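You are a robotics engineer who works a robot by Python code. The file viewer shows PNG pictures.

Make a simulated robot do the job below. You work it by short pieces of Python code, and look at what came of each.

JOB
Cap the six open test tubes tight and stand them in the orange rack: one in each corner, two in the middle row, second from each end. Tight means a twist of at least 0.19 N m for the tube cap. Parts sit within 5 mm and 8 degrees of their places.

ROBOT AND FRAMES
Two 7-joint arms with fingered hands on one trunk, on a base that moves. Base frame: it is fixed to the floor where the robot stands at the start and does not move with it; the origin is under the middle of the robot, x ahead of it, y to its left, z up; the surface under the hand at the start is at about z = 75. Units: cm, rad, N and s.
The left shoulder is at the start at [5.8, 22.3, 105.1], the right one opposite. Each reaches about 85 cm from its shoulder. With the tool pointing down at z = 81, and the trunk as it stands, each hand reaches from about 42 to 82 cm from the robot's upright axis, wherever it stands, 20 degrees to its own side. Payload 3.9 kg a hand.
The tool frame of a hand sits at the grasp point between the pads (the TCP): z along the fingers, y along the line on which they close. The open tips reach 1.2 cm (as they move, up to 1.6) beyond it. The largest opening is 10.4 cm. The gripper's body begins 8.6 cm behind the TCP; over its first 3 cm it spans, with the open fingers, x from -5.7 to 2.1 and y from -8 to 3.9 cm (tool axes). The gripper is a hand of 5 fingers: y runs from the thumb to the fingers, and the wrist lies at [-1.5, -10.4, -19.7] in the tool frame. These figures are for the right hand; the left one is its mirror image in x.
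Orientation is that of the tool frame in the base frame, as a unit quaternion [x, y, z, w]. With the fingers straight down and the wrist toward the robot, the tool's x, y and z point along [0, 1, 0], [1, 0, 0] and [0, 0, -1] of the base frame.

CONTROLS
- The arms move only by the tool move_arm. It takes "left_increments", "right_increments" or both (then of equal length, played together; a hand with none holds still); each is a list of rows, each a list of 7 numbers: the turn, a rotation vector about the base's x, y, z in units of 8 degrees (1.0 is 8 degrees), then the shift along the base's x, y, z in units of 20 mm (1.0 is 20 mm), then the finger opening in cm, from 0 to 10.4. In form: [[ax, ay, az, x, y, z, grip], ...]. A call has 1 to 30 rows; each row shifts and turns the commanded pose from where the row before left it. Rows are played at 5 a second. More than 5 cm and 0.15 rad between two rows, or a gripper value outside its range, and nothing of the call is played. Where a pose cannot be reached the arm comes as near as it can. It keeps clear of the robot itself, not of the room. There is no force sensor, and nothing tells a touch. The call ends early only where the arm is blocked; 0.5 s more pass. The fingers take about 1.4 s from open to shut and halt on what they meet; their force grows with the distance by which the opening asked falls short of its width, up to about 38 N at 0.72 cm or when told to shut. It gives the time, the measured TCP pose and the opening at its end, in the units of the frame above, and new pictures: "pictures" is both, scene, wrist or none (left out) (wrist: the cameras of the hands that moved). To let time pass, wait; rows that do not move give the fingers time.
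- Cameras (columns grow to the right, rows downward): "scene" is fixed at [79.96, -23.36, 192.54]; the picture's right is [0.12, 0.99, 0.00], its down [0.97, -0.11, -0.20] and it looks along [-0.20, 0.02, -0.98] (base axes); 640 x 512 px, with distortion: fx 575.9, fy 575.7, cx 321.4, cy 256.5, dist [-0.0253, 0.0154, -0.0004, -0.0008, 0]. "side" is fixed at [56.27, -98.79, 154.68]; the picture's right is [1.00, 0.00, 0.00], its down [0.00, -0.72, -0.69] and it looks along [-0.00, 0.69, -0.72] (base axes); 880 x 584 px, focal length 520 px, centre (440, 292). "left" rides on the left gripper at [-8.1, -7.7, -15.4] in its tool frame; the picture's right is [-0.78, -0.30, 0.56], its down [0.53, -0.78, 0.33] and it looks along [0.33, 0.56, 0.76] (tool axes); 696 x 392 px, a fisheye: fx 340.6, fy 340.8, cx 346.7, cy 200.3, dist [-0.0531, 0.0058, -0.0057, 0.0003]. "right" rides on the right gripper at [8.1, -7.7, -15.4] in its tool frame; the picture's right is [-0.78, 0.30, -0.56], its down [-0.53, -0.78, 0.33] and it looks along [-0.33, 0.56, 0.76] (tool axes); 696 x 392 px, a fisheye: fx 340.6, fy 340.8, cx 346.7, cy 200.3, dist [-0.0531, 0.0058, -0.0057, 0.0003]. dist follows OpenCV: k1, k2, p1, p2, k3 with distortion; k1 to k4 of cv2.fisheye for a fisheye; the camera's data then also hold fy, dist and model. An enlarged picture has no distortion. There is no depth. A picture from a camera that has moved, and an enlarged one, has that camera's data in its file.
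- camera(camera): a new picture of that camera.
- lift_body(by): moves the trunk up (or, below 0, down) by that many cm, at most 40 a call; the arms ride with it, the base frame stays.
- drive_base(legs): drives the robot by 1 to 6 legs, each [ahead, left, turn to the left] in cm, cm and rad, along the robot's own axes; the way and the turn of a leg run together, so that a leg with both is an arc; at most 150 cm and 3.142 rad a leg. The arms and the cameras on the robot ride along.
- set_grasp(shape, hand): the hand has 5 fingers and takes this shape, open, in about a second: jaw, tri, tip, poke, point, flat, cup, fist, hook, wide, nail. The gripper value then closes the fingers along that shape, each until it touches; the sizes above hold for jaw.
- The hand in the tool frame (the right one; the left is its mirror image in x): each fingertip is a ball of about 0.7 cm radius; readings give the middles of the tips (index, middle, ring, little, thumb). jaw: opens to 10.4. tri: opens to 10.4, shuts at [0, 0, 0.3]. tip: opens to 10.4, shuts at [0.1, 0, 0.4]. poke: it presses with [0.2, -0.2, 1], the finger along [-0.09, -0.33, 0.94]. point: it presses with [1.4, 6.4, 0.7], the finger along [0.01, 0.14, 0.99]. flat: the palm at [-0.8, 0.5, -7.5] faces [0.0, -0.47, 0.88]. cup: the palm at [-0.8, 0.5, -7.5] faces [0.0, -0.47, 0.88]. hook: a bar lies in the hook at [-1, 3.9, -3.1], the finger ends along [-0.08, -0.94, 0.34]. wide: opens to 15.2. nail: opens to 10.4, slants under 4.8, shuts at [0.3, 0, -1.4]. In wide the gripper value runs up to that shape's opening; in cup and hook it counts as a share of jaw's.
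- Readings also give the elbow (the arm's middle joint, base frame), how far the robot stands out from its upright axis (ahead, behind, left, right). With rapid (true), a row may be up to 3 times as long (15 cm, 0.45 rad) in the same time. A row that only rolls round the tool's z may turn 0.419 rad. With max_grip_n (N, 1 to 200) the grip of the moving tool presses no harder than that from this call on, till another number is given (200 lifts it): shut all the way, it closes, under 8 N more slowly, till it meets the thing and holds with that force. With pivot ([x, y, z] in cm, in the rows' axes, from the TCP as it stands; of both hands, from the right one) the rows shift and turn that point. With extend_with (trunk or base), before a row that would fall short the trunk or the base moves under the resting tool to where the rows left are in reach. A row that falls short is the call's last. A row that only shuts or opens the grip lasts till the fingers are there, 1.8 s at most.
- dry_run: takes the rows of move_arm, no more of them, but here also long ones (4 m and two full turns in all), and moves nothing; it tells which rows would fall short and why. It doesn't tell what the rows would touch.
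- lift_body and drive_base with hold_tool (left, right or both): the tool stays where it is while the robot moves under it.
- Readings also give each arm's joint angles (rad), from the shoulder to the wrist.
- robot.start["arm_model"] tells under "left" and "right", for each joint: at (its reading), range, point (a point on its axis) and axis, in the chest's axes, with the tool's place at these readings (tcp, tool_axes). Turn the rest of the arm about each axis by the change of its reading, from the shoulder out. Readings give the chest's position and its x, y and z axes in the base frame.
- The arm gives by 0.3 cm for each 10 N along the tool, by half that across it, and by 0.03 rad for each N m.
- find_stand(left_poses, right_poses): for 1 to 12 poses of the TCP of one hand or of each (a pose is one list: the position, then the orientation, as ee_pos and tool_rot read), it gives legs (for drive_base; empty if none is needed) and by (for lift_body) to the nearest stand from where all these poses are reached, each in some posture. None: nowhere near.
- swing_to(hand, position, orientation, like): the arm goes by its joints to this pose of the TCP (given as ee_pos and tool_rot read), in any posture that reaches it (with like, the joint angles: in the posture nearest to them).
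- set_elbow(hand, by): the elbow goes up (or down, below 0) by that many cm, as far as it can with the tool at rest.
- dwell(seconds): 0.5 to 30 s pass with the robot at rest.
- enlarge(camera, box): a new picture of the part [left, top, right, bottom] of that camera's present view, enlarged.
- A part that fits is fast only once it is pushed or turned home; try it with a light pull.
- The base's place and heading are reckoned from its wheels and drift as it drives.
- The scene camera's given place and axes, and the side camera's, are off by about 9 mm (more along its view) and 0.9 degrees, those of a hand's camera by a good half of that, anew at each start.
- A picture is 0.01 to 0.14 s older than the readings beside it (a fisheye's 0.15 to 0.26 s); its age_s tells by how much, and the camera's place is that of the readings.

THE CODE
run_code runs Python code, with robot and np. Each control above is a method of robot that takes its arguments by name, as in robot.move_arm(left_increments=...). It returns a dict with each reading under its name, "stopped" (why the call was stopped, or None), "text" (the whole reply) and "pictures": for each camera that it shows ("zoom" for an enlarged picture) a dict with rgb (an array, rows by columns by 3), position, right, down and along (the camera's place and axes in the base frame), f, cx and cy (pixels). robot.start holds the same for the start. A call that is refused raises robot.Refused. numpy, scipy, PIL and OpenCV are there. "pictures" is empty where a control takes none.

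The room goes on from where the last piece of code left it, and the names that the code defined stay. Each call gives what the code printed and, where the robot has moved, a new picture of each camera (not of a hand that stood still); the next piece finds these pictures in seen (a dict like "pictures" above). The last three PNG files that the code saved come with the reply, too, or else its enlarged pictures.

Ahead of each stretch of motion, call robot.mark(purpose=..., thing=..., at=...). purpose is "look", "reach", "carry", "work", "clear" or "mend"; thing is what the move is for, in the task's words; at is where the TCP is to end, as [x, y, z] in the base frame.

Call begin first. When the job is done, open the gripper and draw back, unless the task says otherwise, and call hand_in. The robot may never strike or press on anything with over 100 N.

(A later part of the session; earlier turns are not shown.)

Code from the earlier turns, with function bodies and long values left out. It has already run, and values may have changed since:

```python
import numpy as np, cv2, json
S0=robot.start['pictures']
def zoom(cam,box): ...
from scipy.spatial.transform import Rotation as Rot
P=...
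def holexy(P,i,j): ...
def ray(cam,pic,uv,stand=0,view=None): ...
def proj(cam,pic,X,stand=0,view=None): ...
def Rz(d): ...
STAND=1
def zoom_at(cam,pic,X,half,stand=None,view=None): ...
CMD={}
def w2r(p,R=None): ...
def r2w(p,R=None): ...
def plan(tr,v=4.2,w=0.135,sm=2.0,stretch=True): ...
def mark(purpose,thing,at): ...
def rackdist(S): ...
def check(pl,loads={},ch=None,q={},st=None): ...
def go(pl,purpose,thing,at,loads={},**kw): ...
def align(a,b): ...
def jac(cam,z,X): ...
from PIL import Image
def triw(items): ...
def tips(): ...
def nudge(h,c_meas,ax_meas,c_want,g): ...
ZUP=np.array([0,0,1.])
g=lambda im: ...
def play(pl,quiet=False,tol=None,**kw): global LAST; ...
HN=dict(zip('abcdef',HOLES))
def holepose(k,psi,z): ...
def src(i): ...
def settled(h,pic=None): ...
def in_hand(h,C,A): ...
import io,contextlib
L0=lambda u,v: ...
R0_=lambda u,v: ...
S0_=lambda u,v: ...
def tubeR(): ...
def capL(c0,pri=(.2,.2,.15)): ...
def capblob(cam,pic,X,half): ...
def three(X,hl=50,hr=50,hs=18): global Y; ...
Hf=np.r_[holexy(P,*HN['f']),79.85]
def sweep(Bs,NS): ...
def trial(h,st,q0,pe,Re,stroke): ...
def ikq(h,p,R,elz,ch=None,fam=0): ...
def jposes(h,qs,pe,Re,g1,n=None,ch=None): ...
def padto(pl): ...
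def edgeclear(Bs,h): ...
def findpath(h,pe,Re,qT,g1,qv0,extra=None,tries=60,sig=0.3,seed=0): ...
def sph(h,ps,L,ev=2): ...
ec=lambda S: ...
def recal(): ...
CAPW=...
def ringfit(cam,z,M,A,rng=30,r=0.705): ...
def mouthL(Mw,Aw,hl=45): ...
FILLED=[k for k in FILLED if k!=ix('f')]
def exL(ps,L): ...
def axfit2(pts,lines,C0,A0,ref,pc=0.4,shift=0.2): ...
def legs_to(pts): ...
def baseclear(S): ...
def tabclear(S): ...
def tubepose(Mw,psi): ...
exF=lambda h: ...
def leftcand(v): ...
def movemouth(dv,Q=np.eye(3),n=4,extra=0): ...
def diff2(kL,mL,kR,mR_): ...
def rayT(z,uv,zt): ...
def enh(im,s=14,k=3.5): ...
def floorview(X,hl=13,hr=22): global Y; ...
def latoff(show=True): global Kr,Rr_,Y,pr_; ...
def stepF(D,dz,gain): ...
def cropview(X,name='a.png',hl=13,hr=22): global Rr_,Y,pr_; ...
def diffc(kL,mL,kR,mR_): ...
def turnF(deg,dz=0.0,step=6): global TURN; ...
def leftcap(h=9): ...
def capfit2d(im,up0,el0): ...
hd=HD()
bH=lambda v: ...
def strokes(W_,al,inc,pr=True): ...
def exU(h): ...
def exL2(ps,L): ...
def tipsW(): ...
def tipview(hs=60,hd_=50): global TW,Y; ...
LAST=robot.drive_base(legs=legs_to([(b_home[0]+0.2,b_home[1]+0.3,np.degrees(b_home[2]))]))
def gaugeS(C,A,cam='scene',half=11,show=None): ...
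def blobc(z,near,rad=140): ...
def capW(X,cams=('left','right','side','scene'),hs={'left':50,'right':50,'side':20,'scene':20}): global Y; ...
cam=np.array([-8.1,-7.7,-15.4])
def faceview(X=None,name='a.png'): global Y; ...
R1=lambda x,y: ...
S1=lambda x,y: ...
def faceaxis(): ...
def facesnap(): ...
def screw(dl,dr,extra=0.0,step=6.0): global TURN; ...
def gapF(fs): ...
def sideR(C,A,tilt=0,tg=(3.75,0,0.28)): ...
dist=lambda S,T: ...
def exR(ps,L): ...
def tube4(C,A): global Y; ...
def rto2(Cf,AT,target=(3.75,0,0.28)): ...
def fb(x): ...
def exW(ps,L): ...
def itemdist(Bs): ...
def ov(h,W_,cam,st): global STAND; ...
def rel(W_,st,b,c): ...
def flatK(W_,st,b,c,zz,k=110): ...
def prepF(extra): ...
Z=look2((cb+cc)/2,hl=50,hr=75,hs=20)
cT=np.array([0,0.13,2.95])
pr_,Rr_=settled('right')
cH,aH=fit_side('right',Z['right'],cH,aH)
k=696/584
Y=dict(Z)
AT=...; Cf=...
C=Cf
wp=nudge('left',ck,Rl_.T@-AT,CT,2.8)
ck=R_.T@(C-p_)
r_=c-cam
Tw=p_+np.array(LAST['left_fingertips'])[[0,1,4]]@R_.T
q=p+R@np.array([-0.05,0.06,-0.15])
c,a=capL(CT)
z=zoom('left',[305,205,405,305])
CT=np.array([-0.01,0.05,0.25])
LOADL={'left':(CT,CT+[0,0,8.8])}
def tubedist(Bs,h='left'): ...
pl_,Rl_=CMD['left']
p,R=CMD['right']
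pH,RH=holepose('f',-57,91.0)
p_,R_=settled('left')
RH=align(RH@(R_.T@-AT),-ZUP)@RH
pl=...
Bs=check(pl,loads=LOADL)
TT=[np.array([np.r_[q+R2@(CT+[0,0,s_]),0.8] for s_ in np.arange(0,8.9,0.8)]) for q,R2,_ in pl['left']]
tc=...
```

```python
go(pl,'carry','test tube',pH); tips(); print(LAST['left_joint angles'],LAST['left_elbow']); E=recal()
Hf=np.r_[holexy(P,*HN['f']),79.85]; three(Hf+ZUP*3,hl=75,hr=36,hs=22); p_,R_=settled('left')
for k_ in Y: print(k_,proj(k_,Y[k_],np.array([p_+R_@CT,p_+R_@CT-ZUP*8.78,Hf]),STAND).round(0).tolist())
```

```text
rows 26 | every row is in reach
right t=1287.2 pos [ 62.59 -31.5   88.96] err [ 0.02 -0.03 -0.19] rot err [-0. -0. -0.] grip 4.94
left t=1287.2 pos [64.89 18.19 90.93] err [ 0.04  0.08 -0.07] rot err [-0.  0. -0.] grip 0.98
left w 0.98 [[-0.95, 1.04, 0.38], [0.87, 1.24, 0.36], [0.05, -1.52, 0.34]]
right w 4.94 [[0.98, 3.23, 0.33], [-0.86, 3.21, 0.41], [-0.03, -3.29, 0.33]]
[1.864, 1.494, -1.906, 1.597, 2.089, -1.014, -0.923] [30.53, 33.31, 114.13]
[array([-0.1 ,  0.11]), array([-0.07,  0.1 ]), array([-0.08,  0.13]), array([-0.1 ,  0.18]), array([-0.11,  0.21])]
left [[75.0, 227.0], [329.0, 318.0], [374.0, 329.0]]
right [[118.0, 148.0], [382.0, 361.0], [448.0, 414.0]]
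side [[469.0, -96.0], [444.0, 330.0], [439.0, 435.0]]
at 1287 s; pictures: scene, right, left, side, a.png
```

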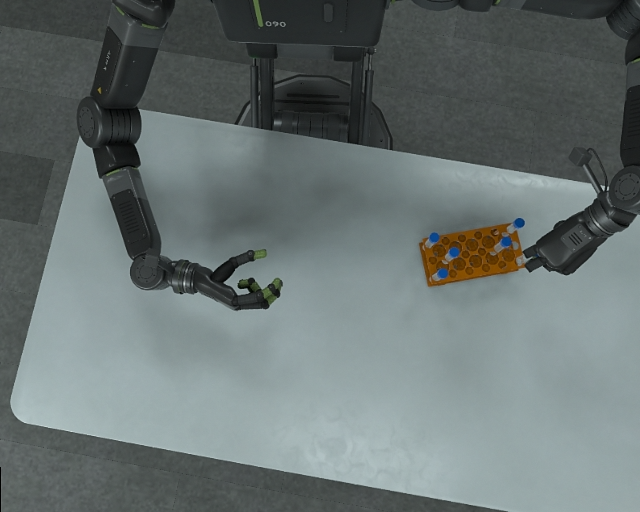

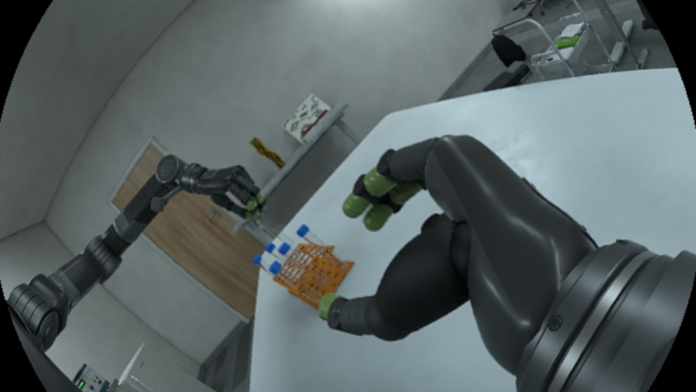

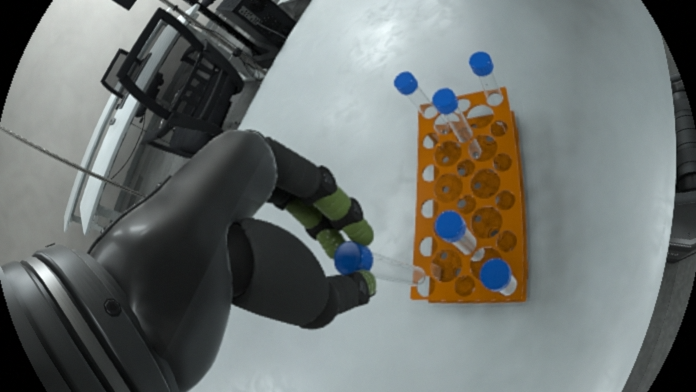

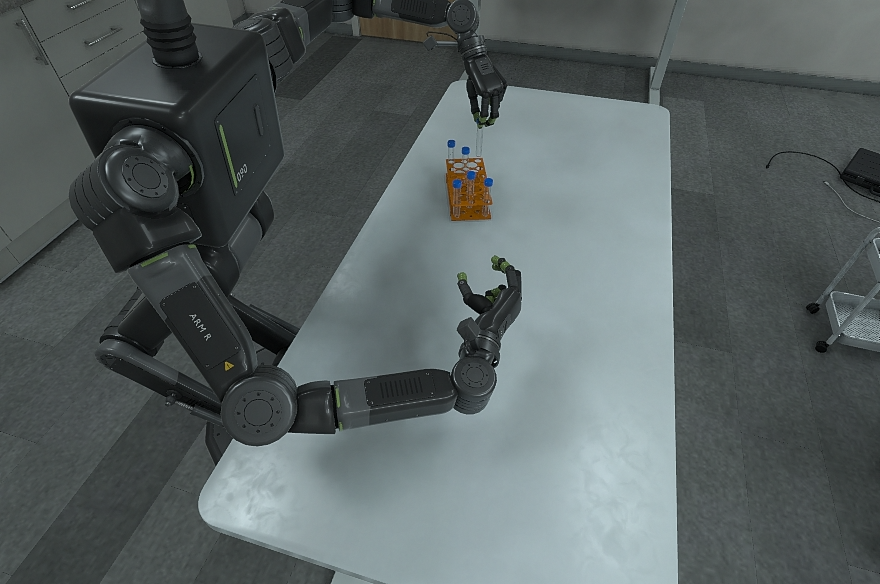

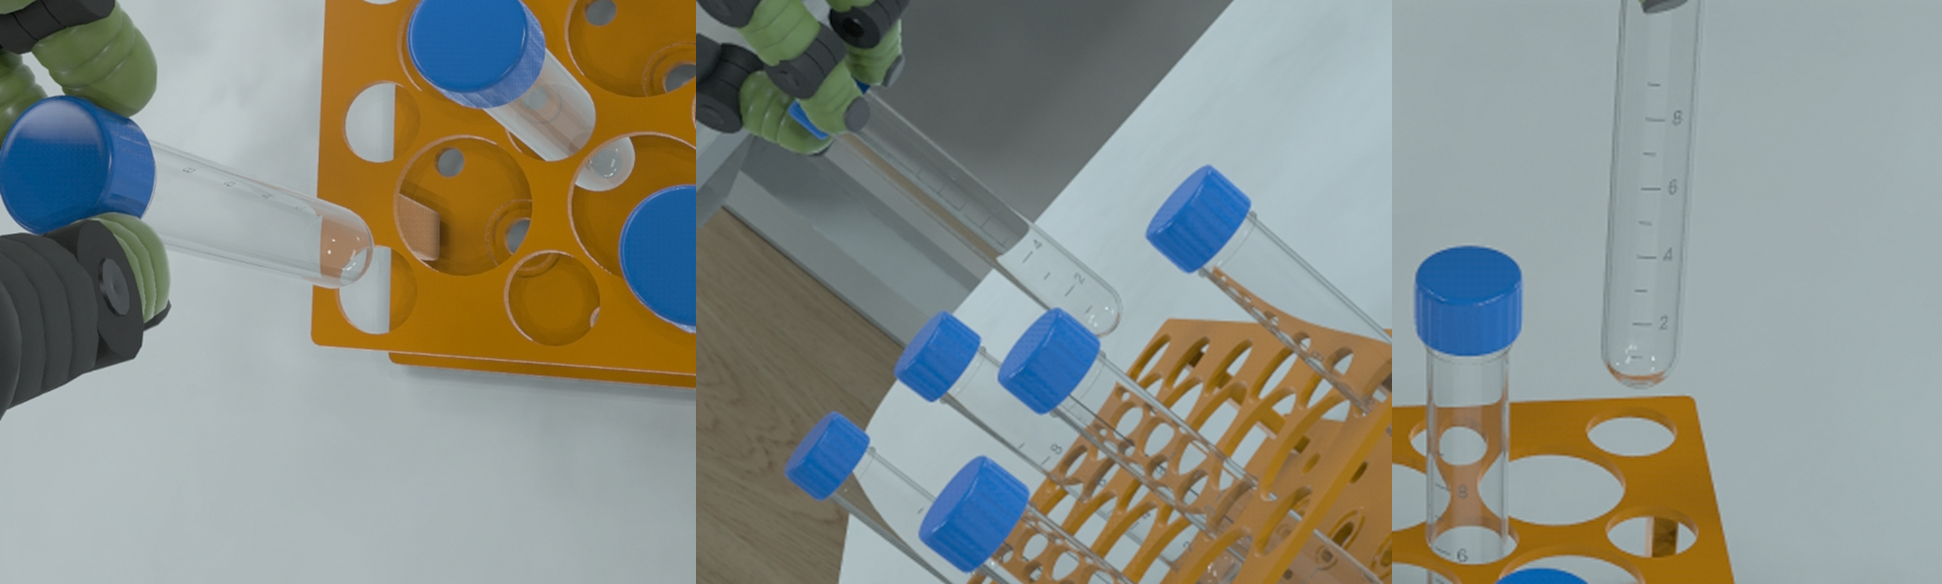

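```python
P['stand%d'%STAND][:2]-=np.mean([e[1][:2] for e in E],0); p_,R_=settled('left')
B=triw([('left',Y['left'],L0(333,246)),('right',Y['right'],R0_(1093,305)),('side',Y['side'],S0_(1639,350))]); H_=triw([('left',Y['left'],L0(376,289)),('side',Y['side'],S0_(1632,433))]); B2=triw([('left',Y['left'],L0(333,246)),('side',Y['side'],S0_(1639,350))]); print('B-H',B-H_,B2-H_)
Cf,Ax,SH=axfit2([('left',L0(78,166),0),('left',L0(333,246),8.76),('right',R0_(1093,305),8.76),('side',S0_(1639,350),8.76)],[('side',S0_(1661,30)),('right',R0_(850,114))],p_+R_@[-0.1,0.0,0.2],ZUP,'left',pc=0.15)
print('cap in left',R_.T@(Cf-p_),'lean',np.degrees(Ax[:2]),'tail',Cf-Ax*8.76); assert np.linalg.norm(Ax[:2])<0.09 and np.linalg.norm((B2-H_)[:2])<1.0
p,R=CMD['left']; Q=align(Ax,ZUP); Br=w2r(B2); off=Q@(p-Br); t=np.r_[w2r(H_)[:2],0]; R2=Q@R
pl=plan({'left':[(t+ZUP*(H_[2]+1.55)+off,R2,0.0,2.5),(t+ZUP*(H_[2]+0.7)+off,R2,0.0,2)]},sm=1.3); print(pl['left'][-1][0]-p)
go(pl,'carry','test tube',pl['left'][-1][0]); tips(); Hh=H_.copy(); Y0=dict(Y)
three(Hh+ZUP*0.6,hl=32,hr=20,hs=11)
```

```text
tri [64.89 17.45 81.9 ] resid [0.03, 0.15, 0.13]
tri [64.77 17.96 79.81] resid [0.01, 0.01]
tri [64.79 17.44 81.98] resid [0.03, 0.03]
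B-H [ 0.12 -0.52  2.09] [ 0.02 -0.53  2.17]
head [64.8  17.69 90.84] axis [0.   0.03 1.  ] shifts [ 0.  -0.  10.8 -1.2  0.2  5.6] resid [ 0.1  0.1 -0.1 -0.1 -0.8  0.7  0.8 -0.1 -0.8  0.9]
cap in left [-0.06  0.11  0.3 ] lean [0.11 1.55] tail [64.78 17.45 82.08]
[-0.04  0.28 -1.46]
rows 6 | every row is in reach
left t=1288.8 pos [65.01 18.39 89.57] err [0.2  0.   0.03] rot err [-0.01  0.   -0.01] grip 0.97
left w 0.97 [[-0.95, 1.04, 0.38], [0.89, 1.17, 0.44], [-0.05, -1.46, 0.27]]
right w 4.94 [[0.98, 3.23, 0.33], [-0.86, 3.21, 0.41], [-0.03, -3.29, 0.33]]
at 1289 s; pictures: scene, left, side, a.png
```

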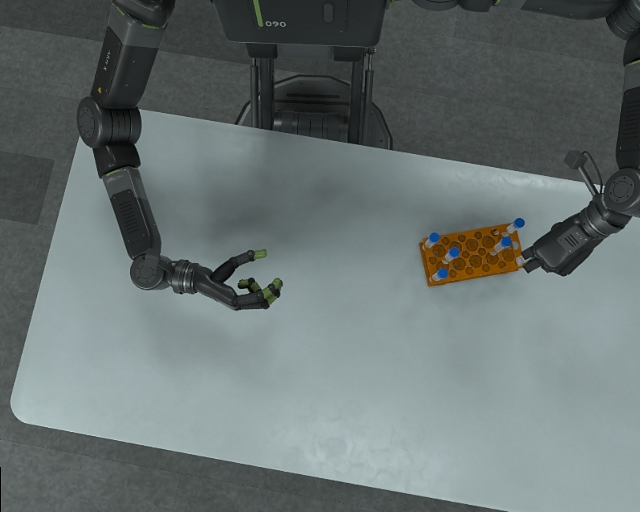

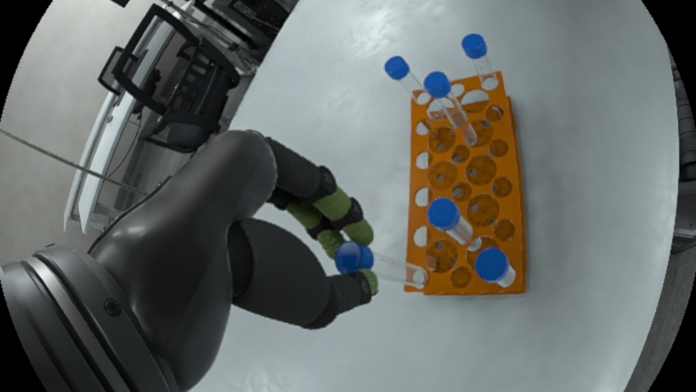

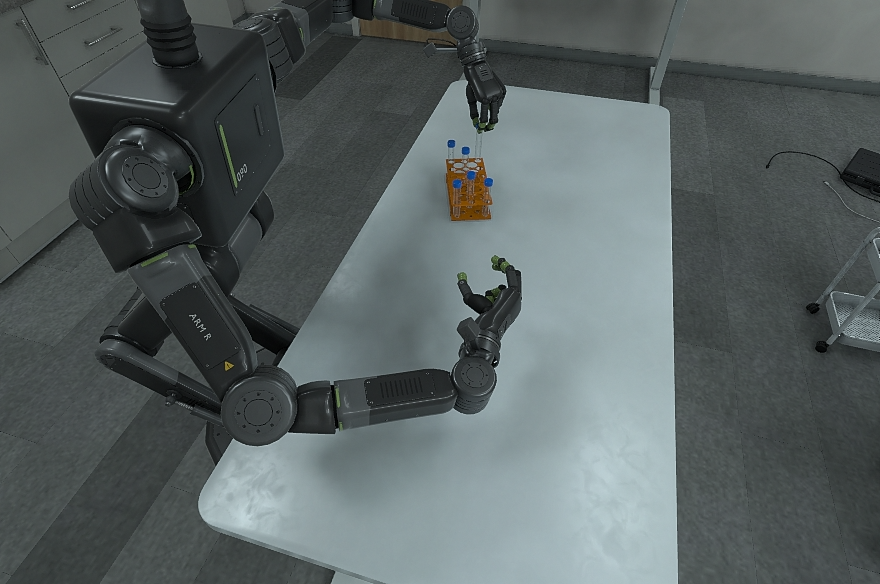

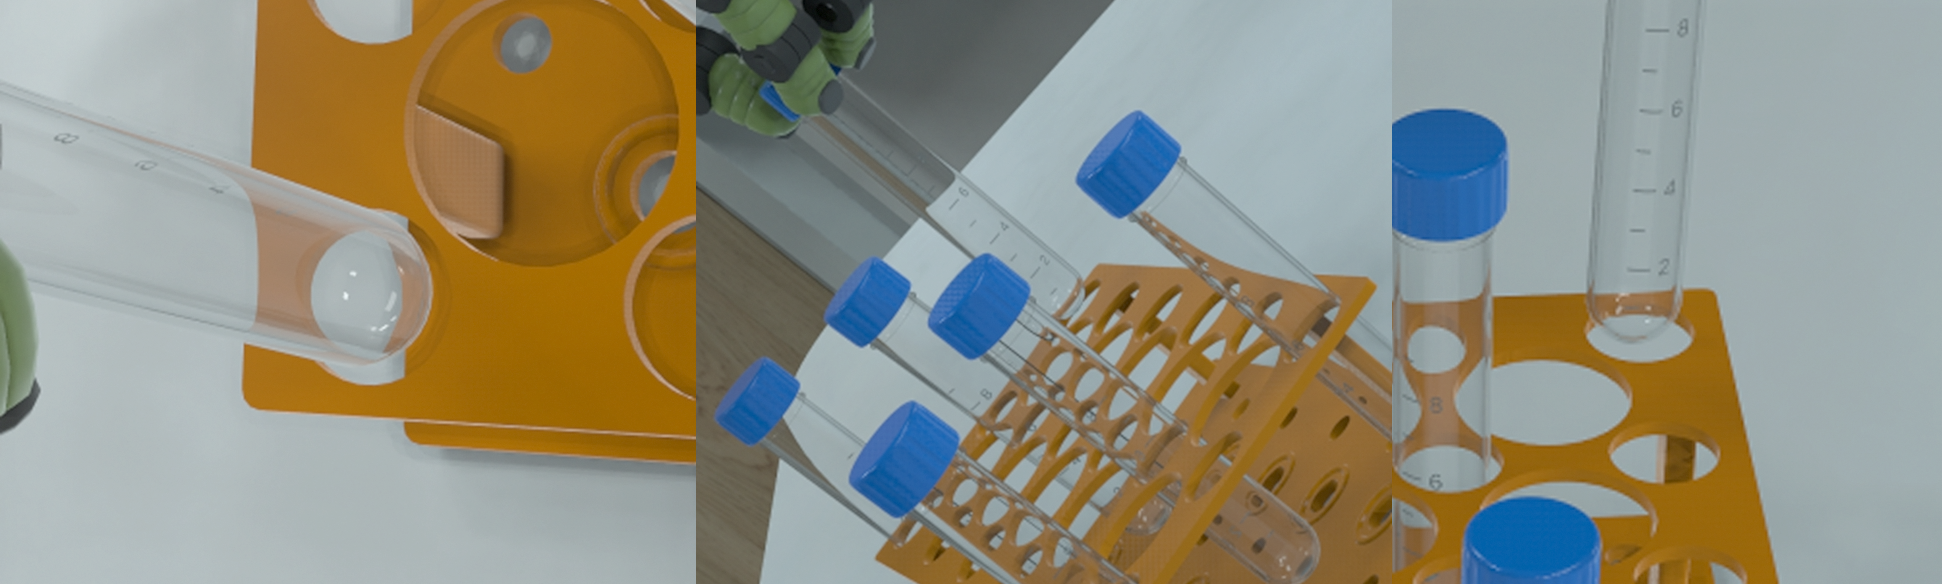

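```python
Jl,Js=jac('left',Y['left'],Hh),jac('side',Y['side'],Hh); J=np.vstack([Jl,Js]); b=np.r_[np.array([357-373,288-297.]),np.array([1634-1640.5,298-333.])]; w=np.array([1/2.,1/2.,1/1.,1/1.5])
dd=np.linalg.lstsq(J*w[:,None],b*w,rcond=None)[0]; print(dd,(J@dd-b).round(1)); u0=proj('side',Y['side'],np.array([Hh+ZUP*0.7,Hh+ZUP*6.5]),STAND); sl=(u0[1]-u0[0]); print('lean x deg',np.degrees(((1657-1634)-sl[0]*298/-sl[1])/60/(298/-sl[1]*5.8)))
assert np.linalg.norm(dd[:2])<0.25 and 0.4<dd[2]<1.0
p,R=CMD['left']; q=p-np.r_[dd[:2],0]; zb=79.85+dd[2]
pl=plan({'left':[(q-ZUP*0.15,R,0.0,1.5),(q-ZUP*(zb-79.4),R,0.0,3),(q-ZUP*(zb-77.3),R,0.0,4)]},sm=1.3)
go(pl,'carry','test tube',pl['left'][-1][0]); tips()
three(Hh-ZUP*0.3,hl=60,hr=26,hs=19); c,a=capL(CT)
```

```text
[-0.13 -0.02  0.67] [ 1.7 -0.1  0.6 -0.6]
lean x deg 1.0137688740895496
rows 10 | every row is in reach
left t=1291.6 pos [65.14 18.37 86.16] err [ 0.2  -0.04 -0.16] rot err [-0.01  0.   -0.01] grip 0.97
left w 0.97 [[-0.95, 1.04, 0.38], [0.89, 1.17, 0.44], [0.11, -1.48, 0.25]]
right w 4.94 [[0.98, 3.23, 0.33], [-0.86, 3.21, 0.41], [-0.03, -3.29, 0.33]]
cap centre [-0.11 -0.    0.12] +- [0.01 0.01 0.03] tilt deg (x,y) [ 0.7 -3. ] +- [1.5 2.3] shifts [ 0. -0.] cost 1.7
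at 1292 s; pictures: scene, left, side, a.png, b.png
```

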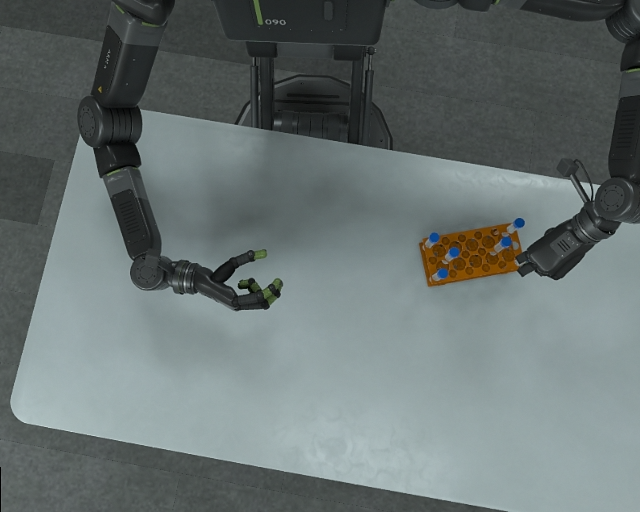

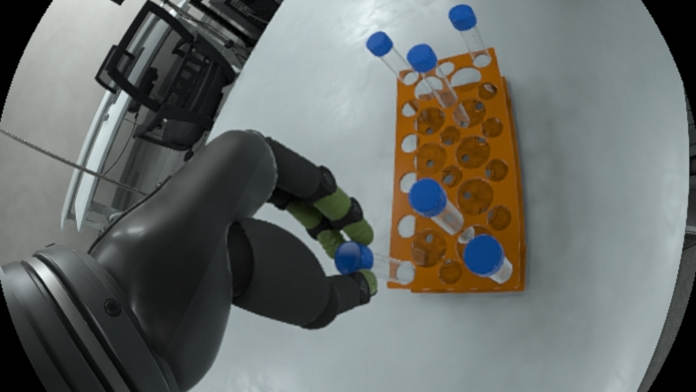

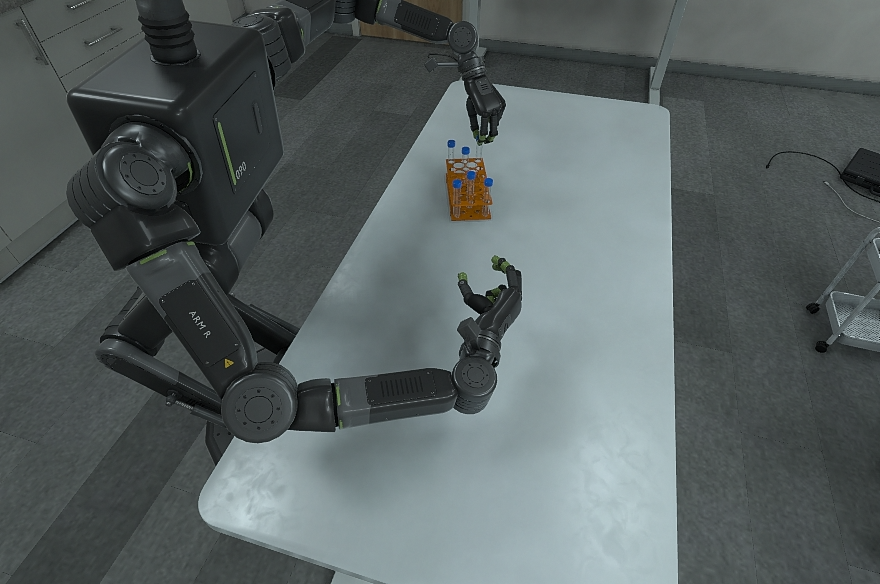

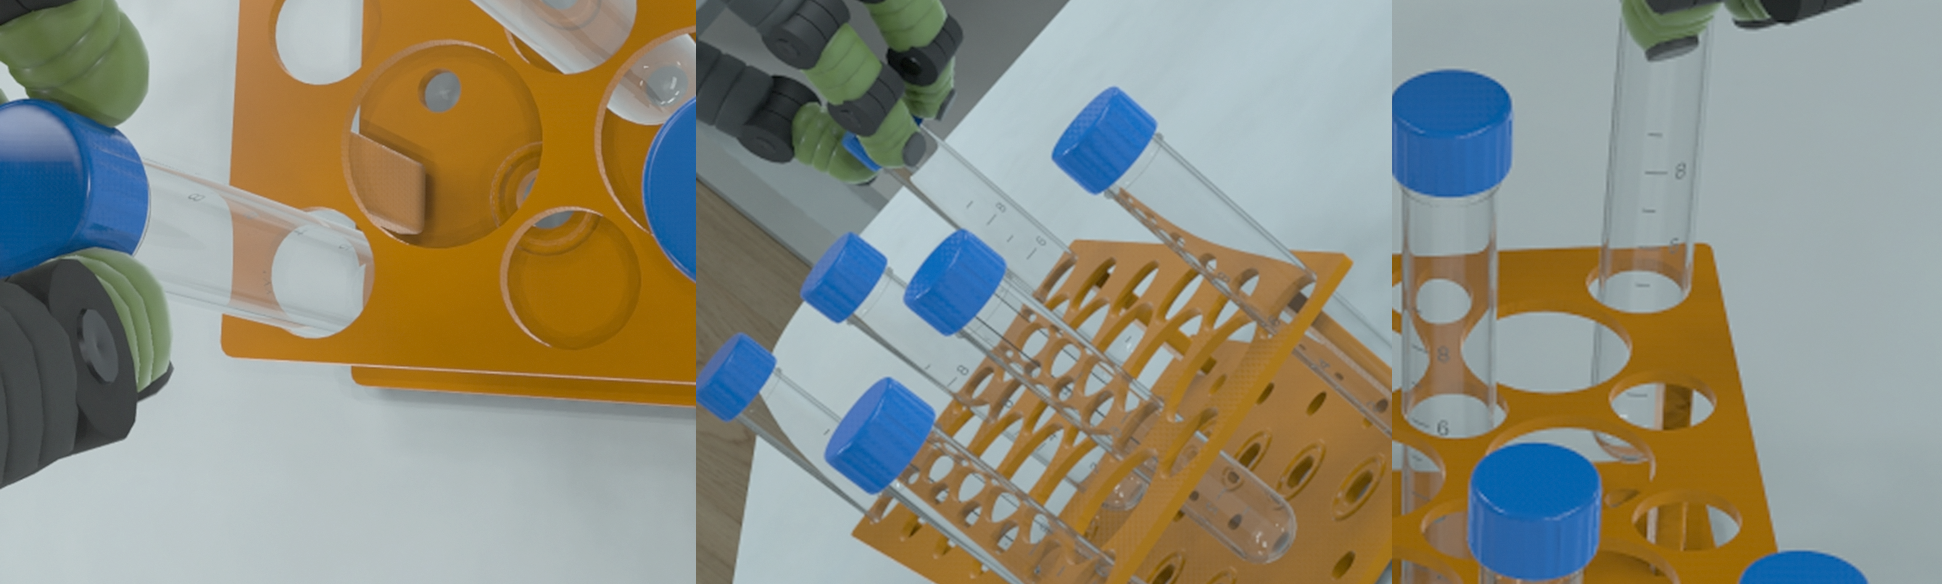

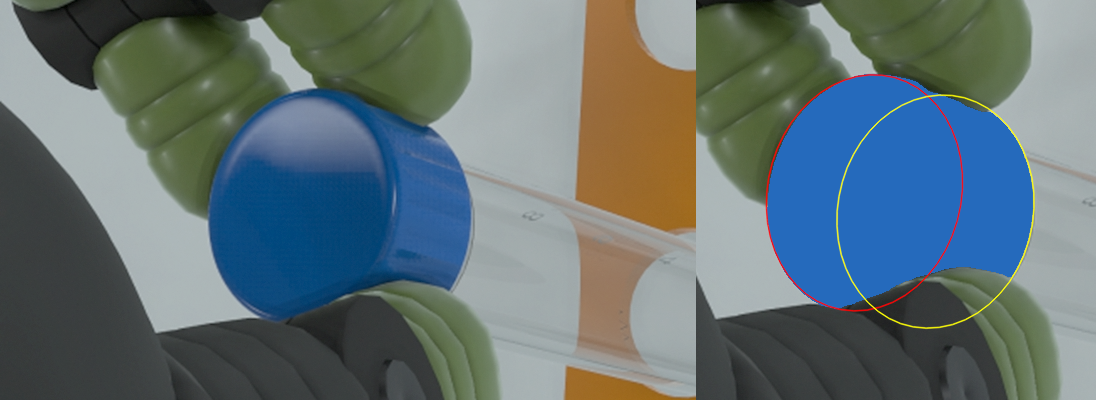

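```python
o,d=ray('side',Y['side'],S0_(1634,420),STAND); oh,dh=ray('side',Y['side'],S0_(1640,284),STAND); Hs=oh+dh*(79.85-oh[2])/dh[2]; Bs_=o+d*(Hs[1]-o[1])/d[1]; p_,R_=settled('left'); Ck=p_+R_@[-0.05,0.08,0.27]; print('hole',Hs,'tail if plumb in y',Bs_,'cap by kinematics',Ck,Hh)
dz=(Bs_[2]-76.22+Ck[2]-85.0)/2-0.03; print(dz); assert 0.6<dz<1.4
p,R=CMD['left']; dx=np.array([-0.08,0,0]); pl=plan({'left':[(p+dx-ZUP*dz*0.6,R,0.0,1.5),(p+dx-ZUP*dz,R,0.0,1.5)]},sm=1.2)
go(pl,'carry','test tube',pl['left'][-1][0]); tips()
three(Hh-ZUP*0.3,hl=65,hr=26,hs=19); c,a=capL(CT); p_,R_=settled('left'); print('cap by kinematics',p_+R_@[-0.05,0.08,0.27])
```

```text
hole [64.76 17.97 79.85] tail if plumb in y [64.79 17.97 77.2 ] cap by kinematics [64.93 18.15 86.02] [64.77 17.96 79.81]
0.9687070757830167
rows 5 | every row is in reach
left t=1293.0 pos [65.02 18.42 85.4 ] err [0.16 0.01 0.05] rot err [-0.01  0.   -0.01] grip 0.97
left w 0.97 [[-0.95, 1.04, 0.38], [0.89, 1.17, 0.44], [0.11, -1.48, 0.25]]
right w 4.94 [[0.98, 3.23, 0.33], [-0.86, 3.21, 0.41], [-0.03, -3.29, 0.33]]
cap centre [-0.11 -0.    0.12] +- [0.01 0.01 0.03] tilt deg (x,y) [ 0.5 -3.5] +- [1.6 2.5] shifts [ 0. -0.] cost 2.1
cap by kinematics [64.86 18.25 85.27]
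at 1293 s; pictures: scene, left, side, a.png, b.png
```

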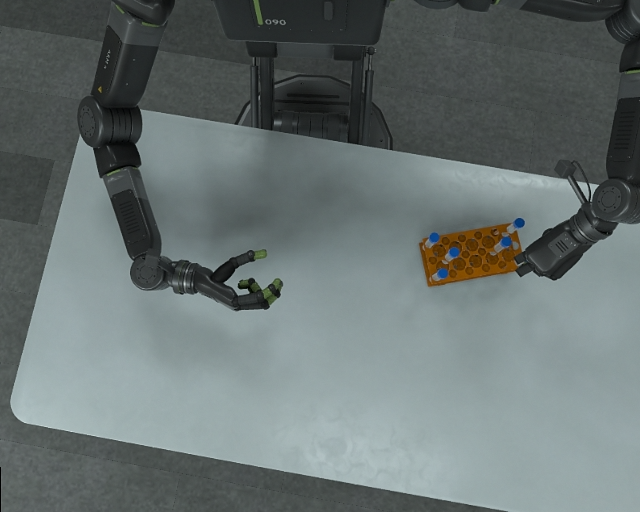

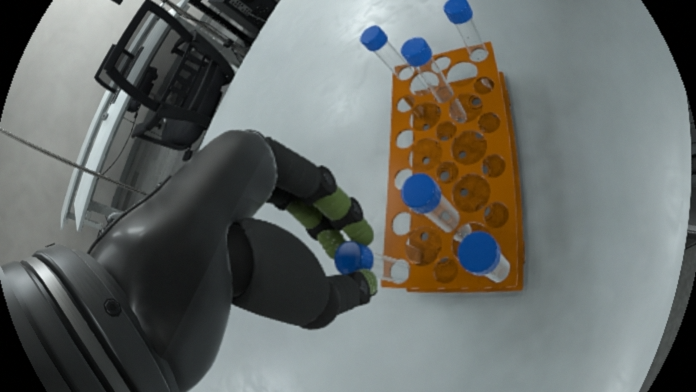

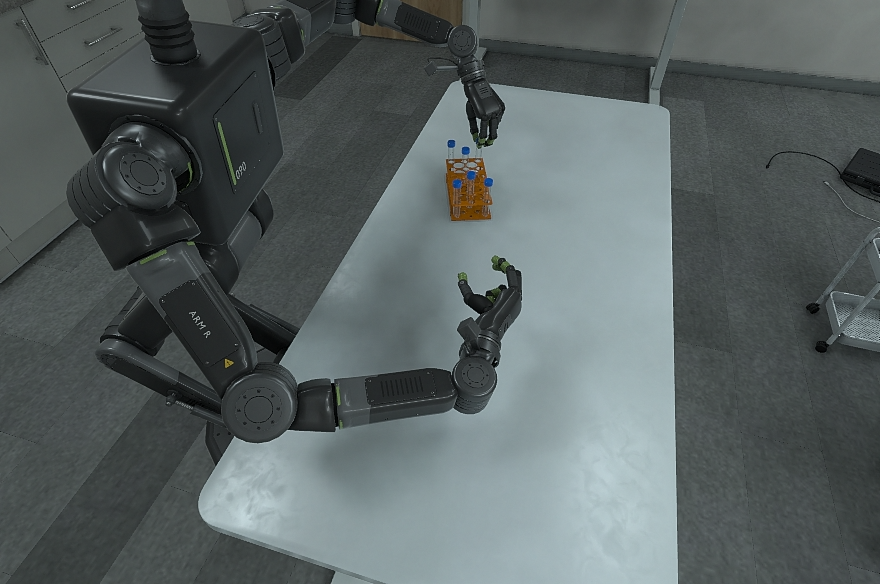

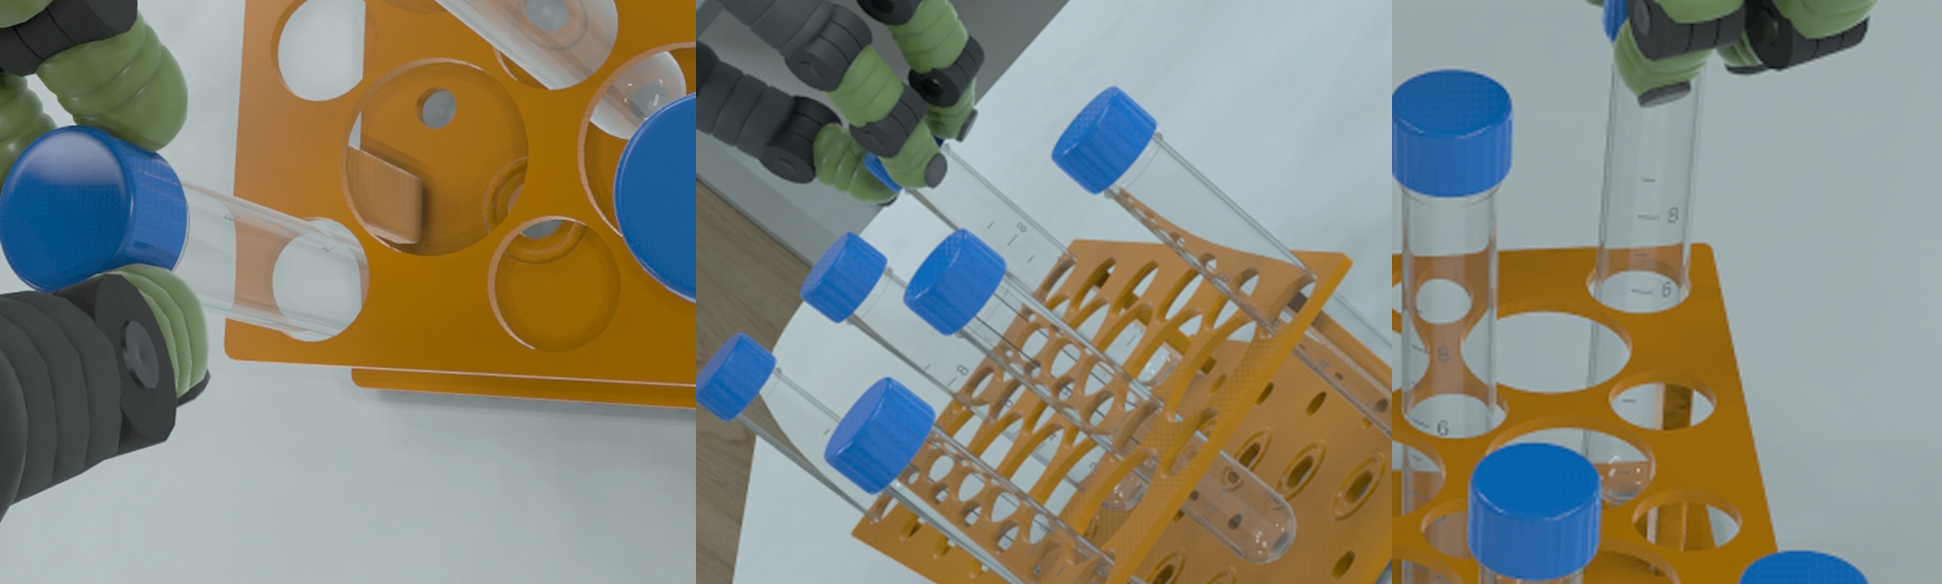

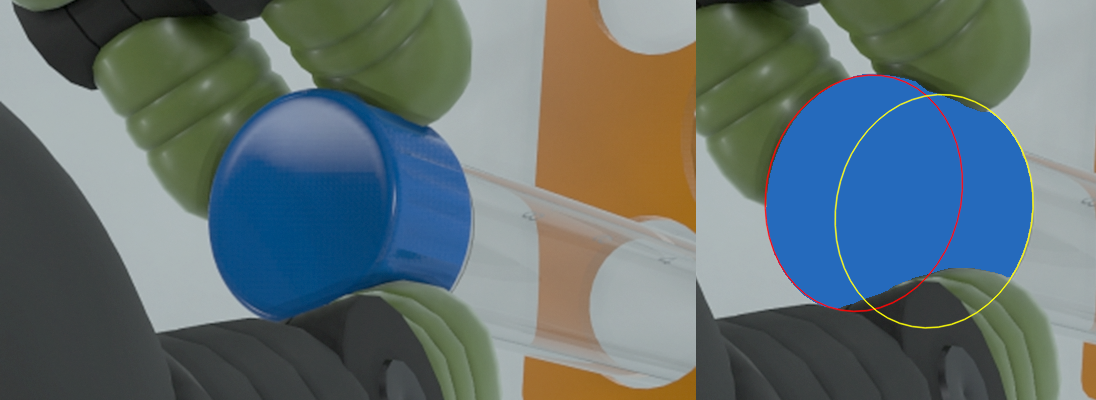

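```python
p,R=CMD['left']; q=p+np.array([0,-0.1,-0.15]); qe=q+np.array([0.5,5.5,10.5])
pl=plan({'left':[(q,R,0.0,1.2),(q,R,3.0,3),(q+ZUP*0.3,R,3.2,1),(q+ZUP*3.5,R,3.4,2.5),(qe,R,5.0,4)]},sm=1.2); Bs=check(pl)
go(pl,'clear','test tube',qe); tips()
three(Hh+ZUP*0.5,hl=55,hr=36,hs=22)
```

```text
left: arm-table 25.6 hand-table 9.0 rack 2.2(row 3) joint margin 0.60(j3) maxdq 0.07 ikerr 0.000 end q [ 1.93  1.5  -1.83  1.44  2.09 -1.22 -1.  ] elbow [ 31.  33. 115.]
left-right clearance [33.6 33.6 33.6 33.6 33.6 33.6 33.6 33.6 33.6 33.6 33.6 33.6 33.6 33.6]
rows 13 | every row is in reach
left t=1297.1 pos [65.55 23.91 95.8 ] err [0.19 0.1  0.1 ] rot err [-0.01  0.   -0.01] grip 4.72
left w 4.72 [[-0.85, 3.26, 0.37], [0.94, 3.16, 0.37], [0.01, -3.23, 0.34]]
right w 4.94 [[0.98, 3.23, 0.33], [-0.86, 3.21, 0.41], [-0.03, -3.29, 0.33]]
at 1297 s; pictures: scene, left, side, a.png
```

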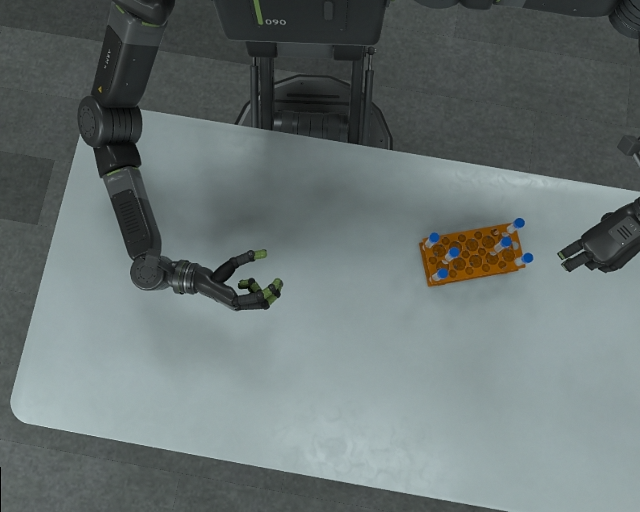

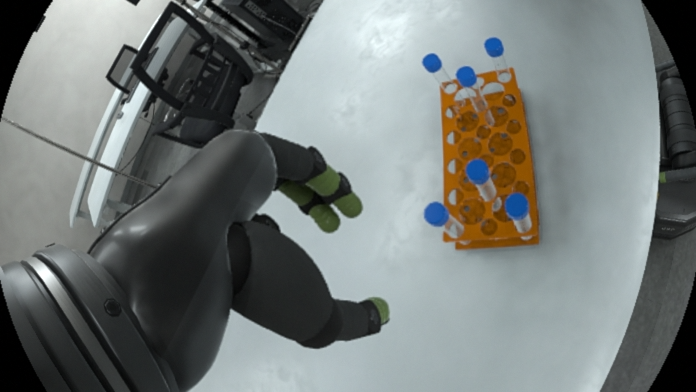

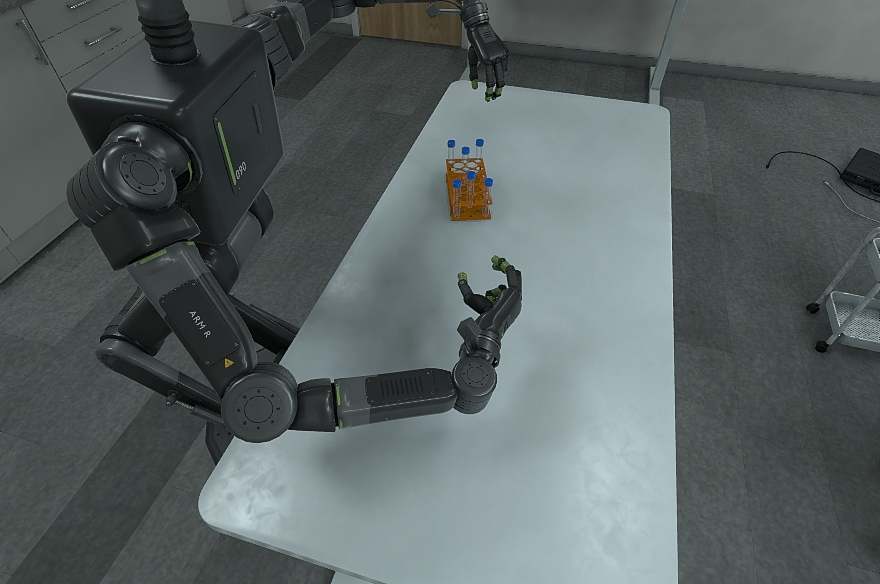

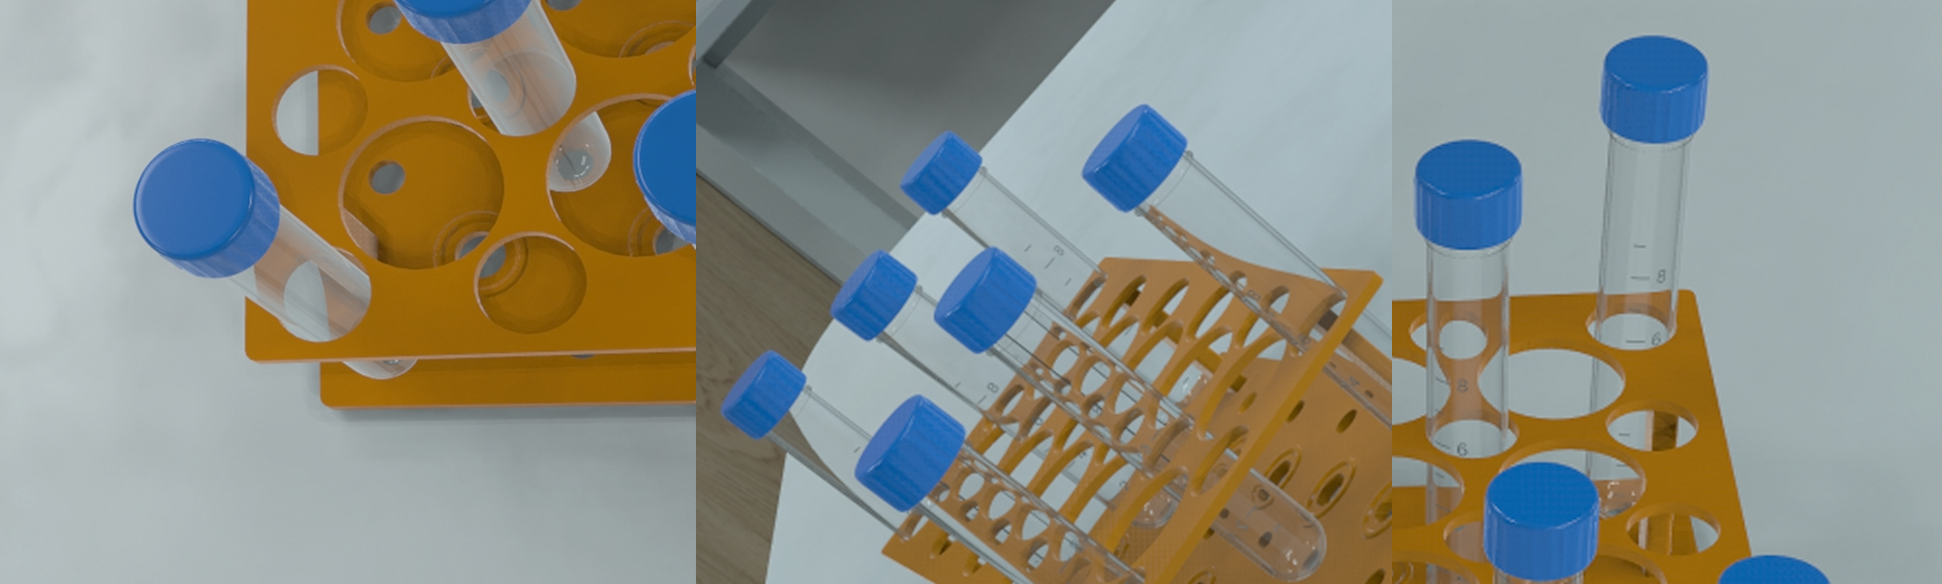

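```python
picL=robot.camera(camera='left')['pictures']['left']; picR=robot.camera(camera='right')['pictures']['right']
for k in 'abcdef':
    X=np.r_[holexy(P,*HN[k]),85.03]; it=[]
    try:
        for cam,pic,hf in(('left',picL,22),('side',S0['side'],14)):
            z,uv,a=capblob(cam,pic,X,hf); it.append((cam,z,uv))
        Cc_=triw(it); print(k,HN[k],'hole',X.round(2),'cap centre',Cc_,'off hole',(Cc_-X).round(2),'lean',np.degrees(np.linalg.norm((Cc_-X)[:2])/8.8).round(1))
    except Exception as e: print(k,'ERR',repr(e))
Xr=np.r_[P['rack'][:2],80.5]
zl=zoom_at('left',picL,Xr,125); zs=zoom_at('side',S0['side'],Xr,48)
Image.fromarray(np.hstack([g(zl['rgb']),cv2.resize(g(zs['rgb'])[:,150:730],(691,696))])).save('a.png')
Image.fromarray(g(zoom_at('scene',S0['scene'],Xr,62)['rgb'])).save('b.png')
print(P)
```

```text
tri [59.06  0.53 84.92] resid [0.07, 0.07]
a (0, 0) hole [59.09  0.25 85.03] cap centre [59.06  0.53 84.92] off hole [-0.03  0.27 -0.11] lean 1.8
tri [66.21  1.18 84.92] resid [0.06, 0.06]
b (0, 2) hole [65.92  0.73 85.03] cap centre [66.21  1.18 84.92] off hole [ 0.29  0.45 -0.11] lean 3.5
tri [62.36  3.95 84.92] resid [0.07, 0.07]
c (1, 1) hole [62.27  3.91 85.03] cap centre [62.36  3.95 84.92] off hole [ 0.09  0.04 -0.11] lean 0.6
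tri [61.38 14.37 84.92] resid [0.06, 0.06]
d (4, 1) hole [61.55 14.16 85.03] cap centre [61.38 14.37 84.92] off hole [-0.17  0.21 -0.11] lean 1.8
tri [57.92 17.54 84.93] resid [0.06, 0.06]
e (5, 0) hole [57.9  17.34 85.03] cap centre [57.92 17.54 84.93] off hole [ 0.03  0.21 -0.1 ] lean 1.3
tri [64.97 18.02 84.93] resid [0.06, 0.06]
f (5, 2) hole [64.73 17.81 85.03] cap centre [64.97 18.02 84.93] off hole [ 0.24  0.21 -0.1 ] lean 2.1
{'cam_scene': array([-0.02, -0.  , -0.01, -0.28,  0.05, -2.22]), 'cam_side': array([-0.01, -0.  ,  0.  , -0.47, -0.2 ,  1.24]), 'cam_left': array([ 0.  , -0.  ,  0.01, -0.14,  0.22,  0.13]), 'cam_right': array([-0.  , -0.01,  0.  , -0.19,  0.29, -0.95]), 'rack': array([61.91,  9.03,  1.64]), 'rdim': array([ 3.42,  3.43, 79.8 , 75.56]), 'zcap': array([75.59]), 'cap1': array([ 27.09, -55.42]), 'cap2': array([ 51.57, -53.55]), 'cap3': array([ 74.78, -69.62]), 'cap4': array([ 82.94, -29.44]), 'cap5': array([ 87.87, -14.87]), 'cap6': array([76.69,  6.95]), 'stand1': array([0.1 , 0.04, 0.  ]), 'v_left_start': array([-0.  , -0.  ,  0.  , -0.02,  0.02,  0.02]), 'v_right_start': array([ 0.  ,  0.  , -0.  ,  0.01,  0.03,  0.02]), 'v_left_s1': array([ 0.  ,  0.  , -0.  , -0.06,  0.09, -0.02]), 'v_right_s1': array([-0.  , -0.  ,  0.  ,  0.  , -0.06, -0.  ]), 'v_right_s1b': array([ 0.  ,  0.  , -0.  , -0.02,  0.04, -0.01]), 'v_left_s1c': array([-0.  , -0.  ,  0.  ,  0.1 , -0.02, -0.04]), 'v_right_s1c': array([ 0.  ,  0.  ,  0.  , -0.01,  0.04, -0.01]), 'v_left_s1d': array([ 0.  , -0.  , -0.  , -0.01, -0.02,  0.03]), 'v_right_s1d': array([ 0.  ,  0.  , -0.  , -0.02,  0.01, -0.01]), 'v_right_s1e': array([-0.  , -0.  , -0.  ,  0.02, -0.04,  0.01]), 'v_left_s1e': array([-0.  , -0.  ,  0.  ,  0.01, -0.02,  0.  ]), 'stand2': array([0.08, 0.06, 0.  ]), 'v_left_v_E1':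 array([0., 0., 0., 0., 0., 0.]), 'stand3': array([ 0.2, -0.1,  0. ]), 'v_left_v_S3': array([0., 0., 0., 0., 0., 0.]), 'stand4': array([ 0.07, -0.51,  0.  ]), 'stand5': array([ 0.07, -0.51,  0.  ]), 'stand6': array([0.21, 0.18, 0.  ]), 'stand7': array([0.21, 0.18, 0.  ]), 'stand8': array([-0.12, -0.2 ,  0.  ]), 'stand9': array([-0.03, -0.34,  0.  ])}
at 1297 s; pictures: a.png, b.png
```

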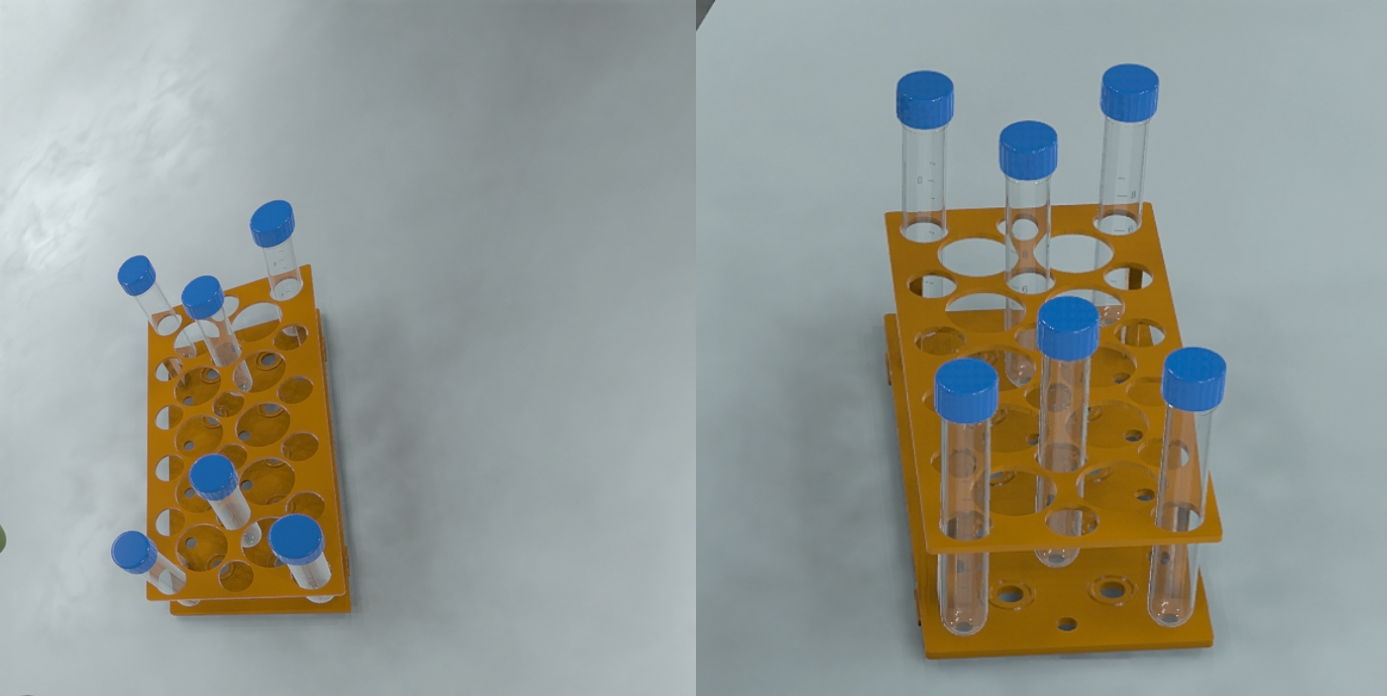

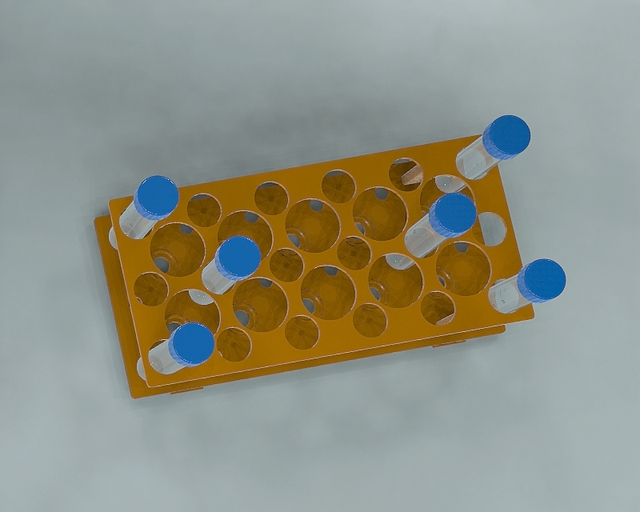

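Request:
hand_in()

```text
Handed in.
```

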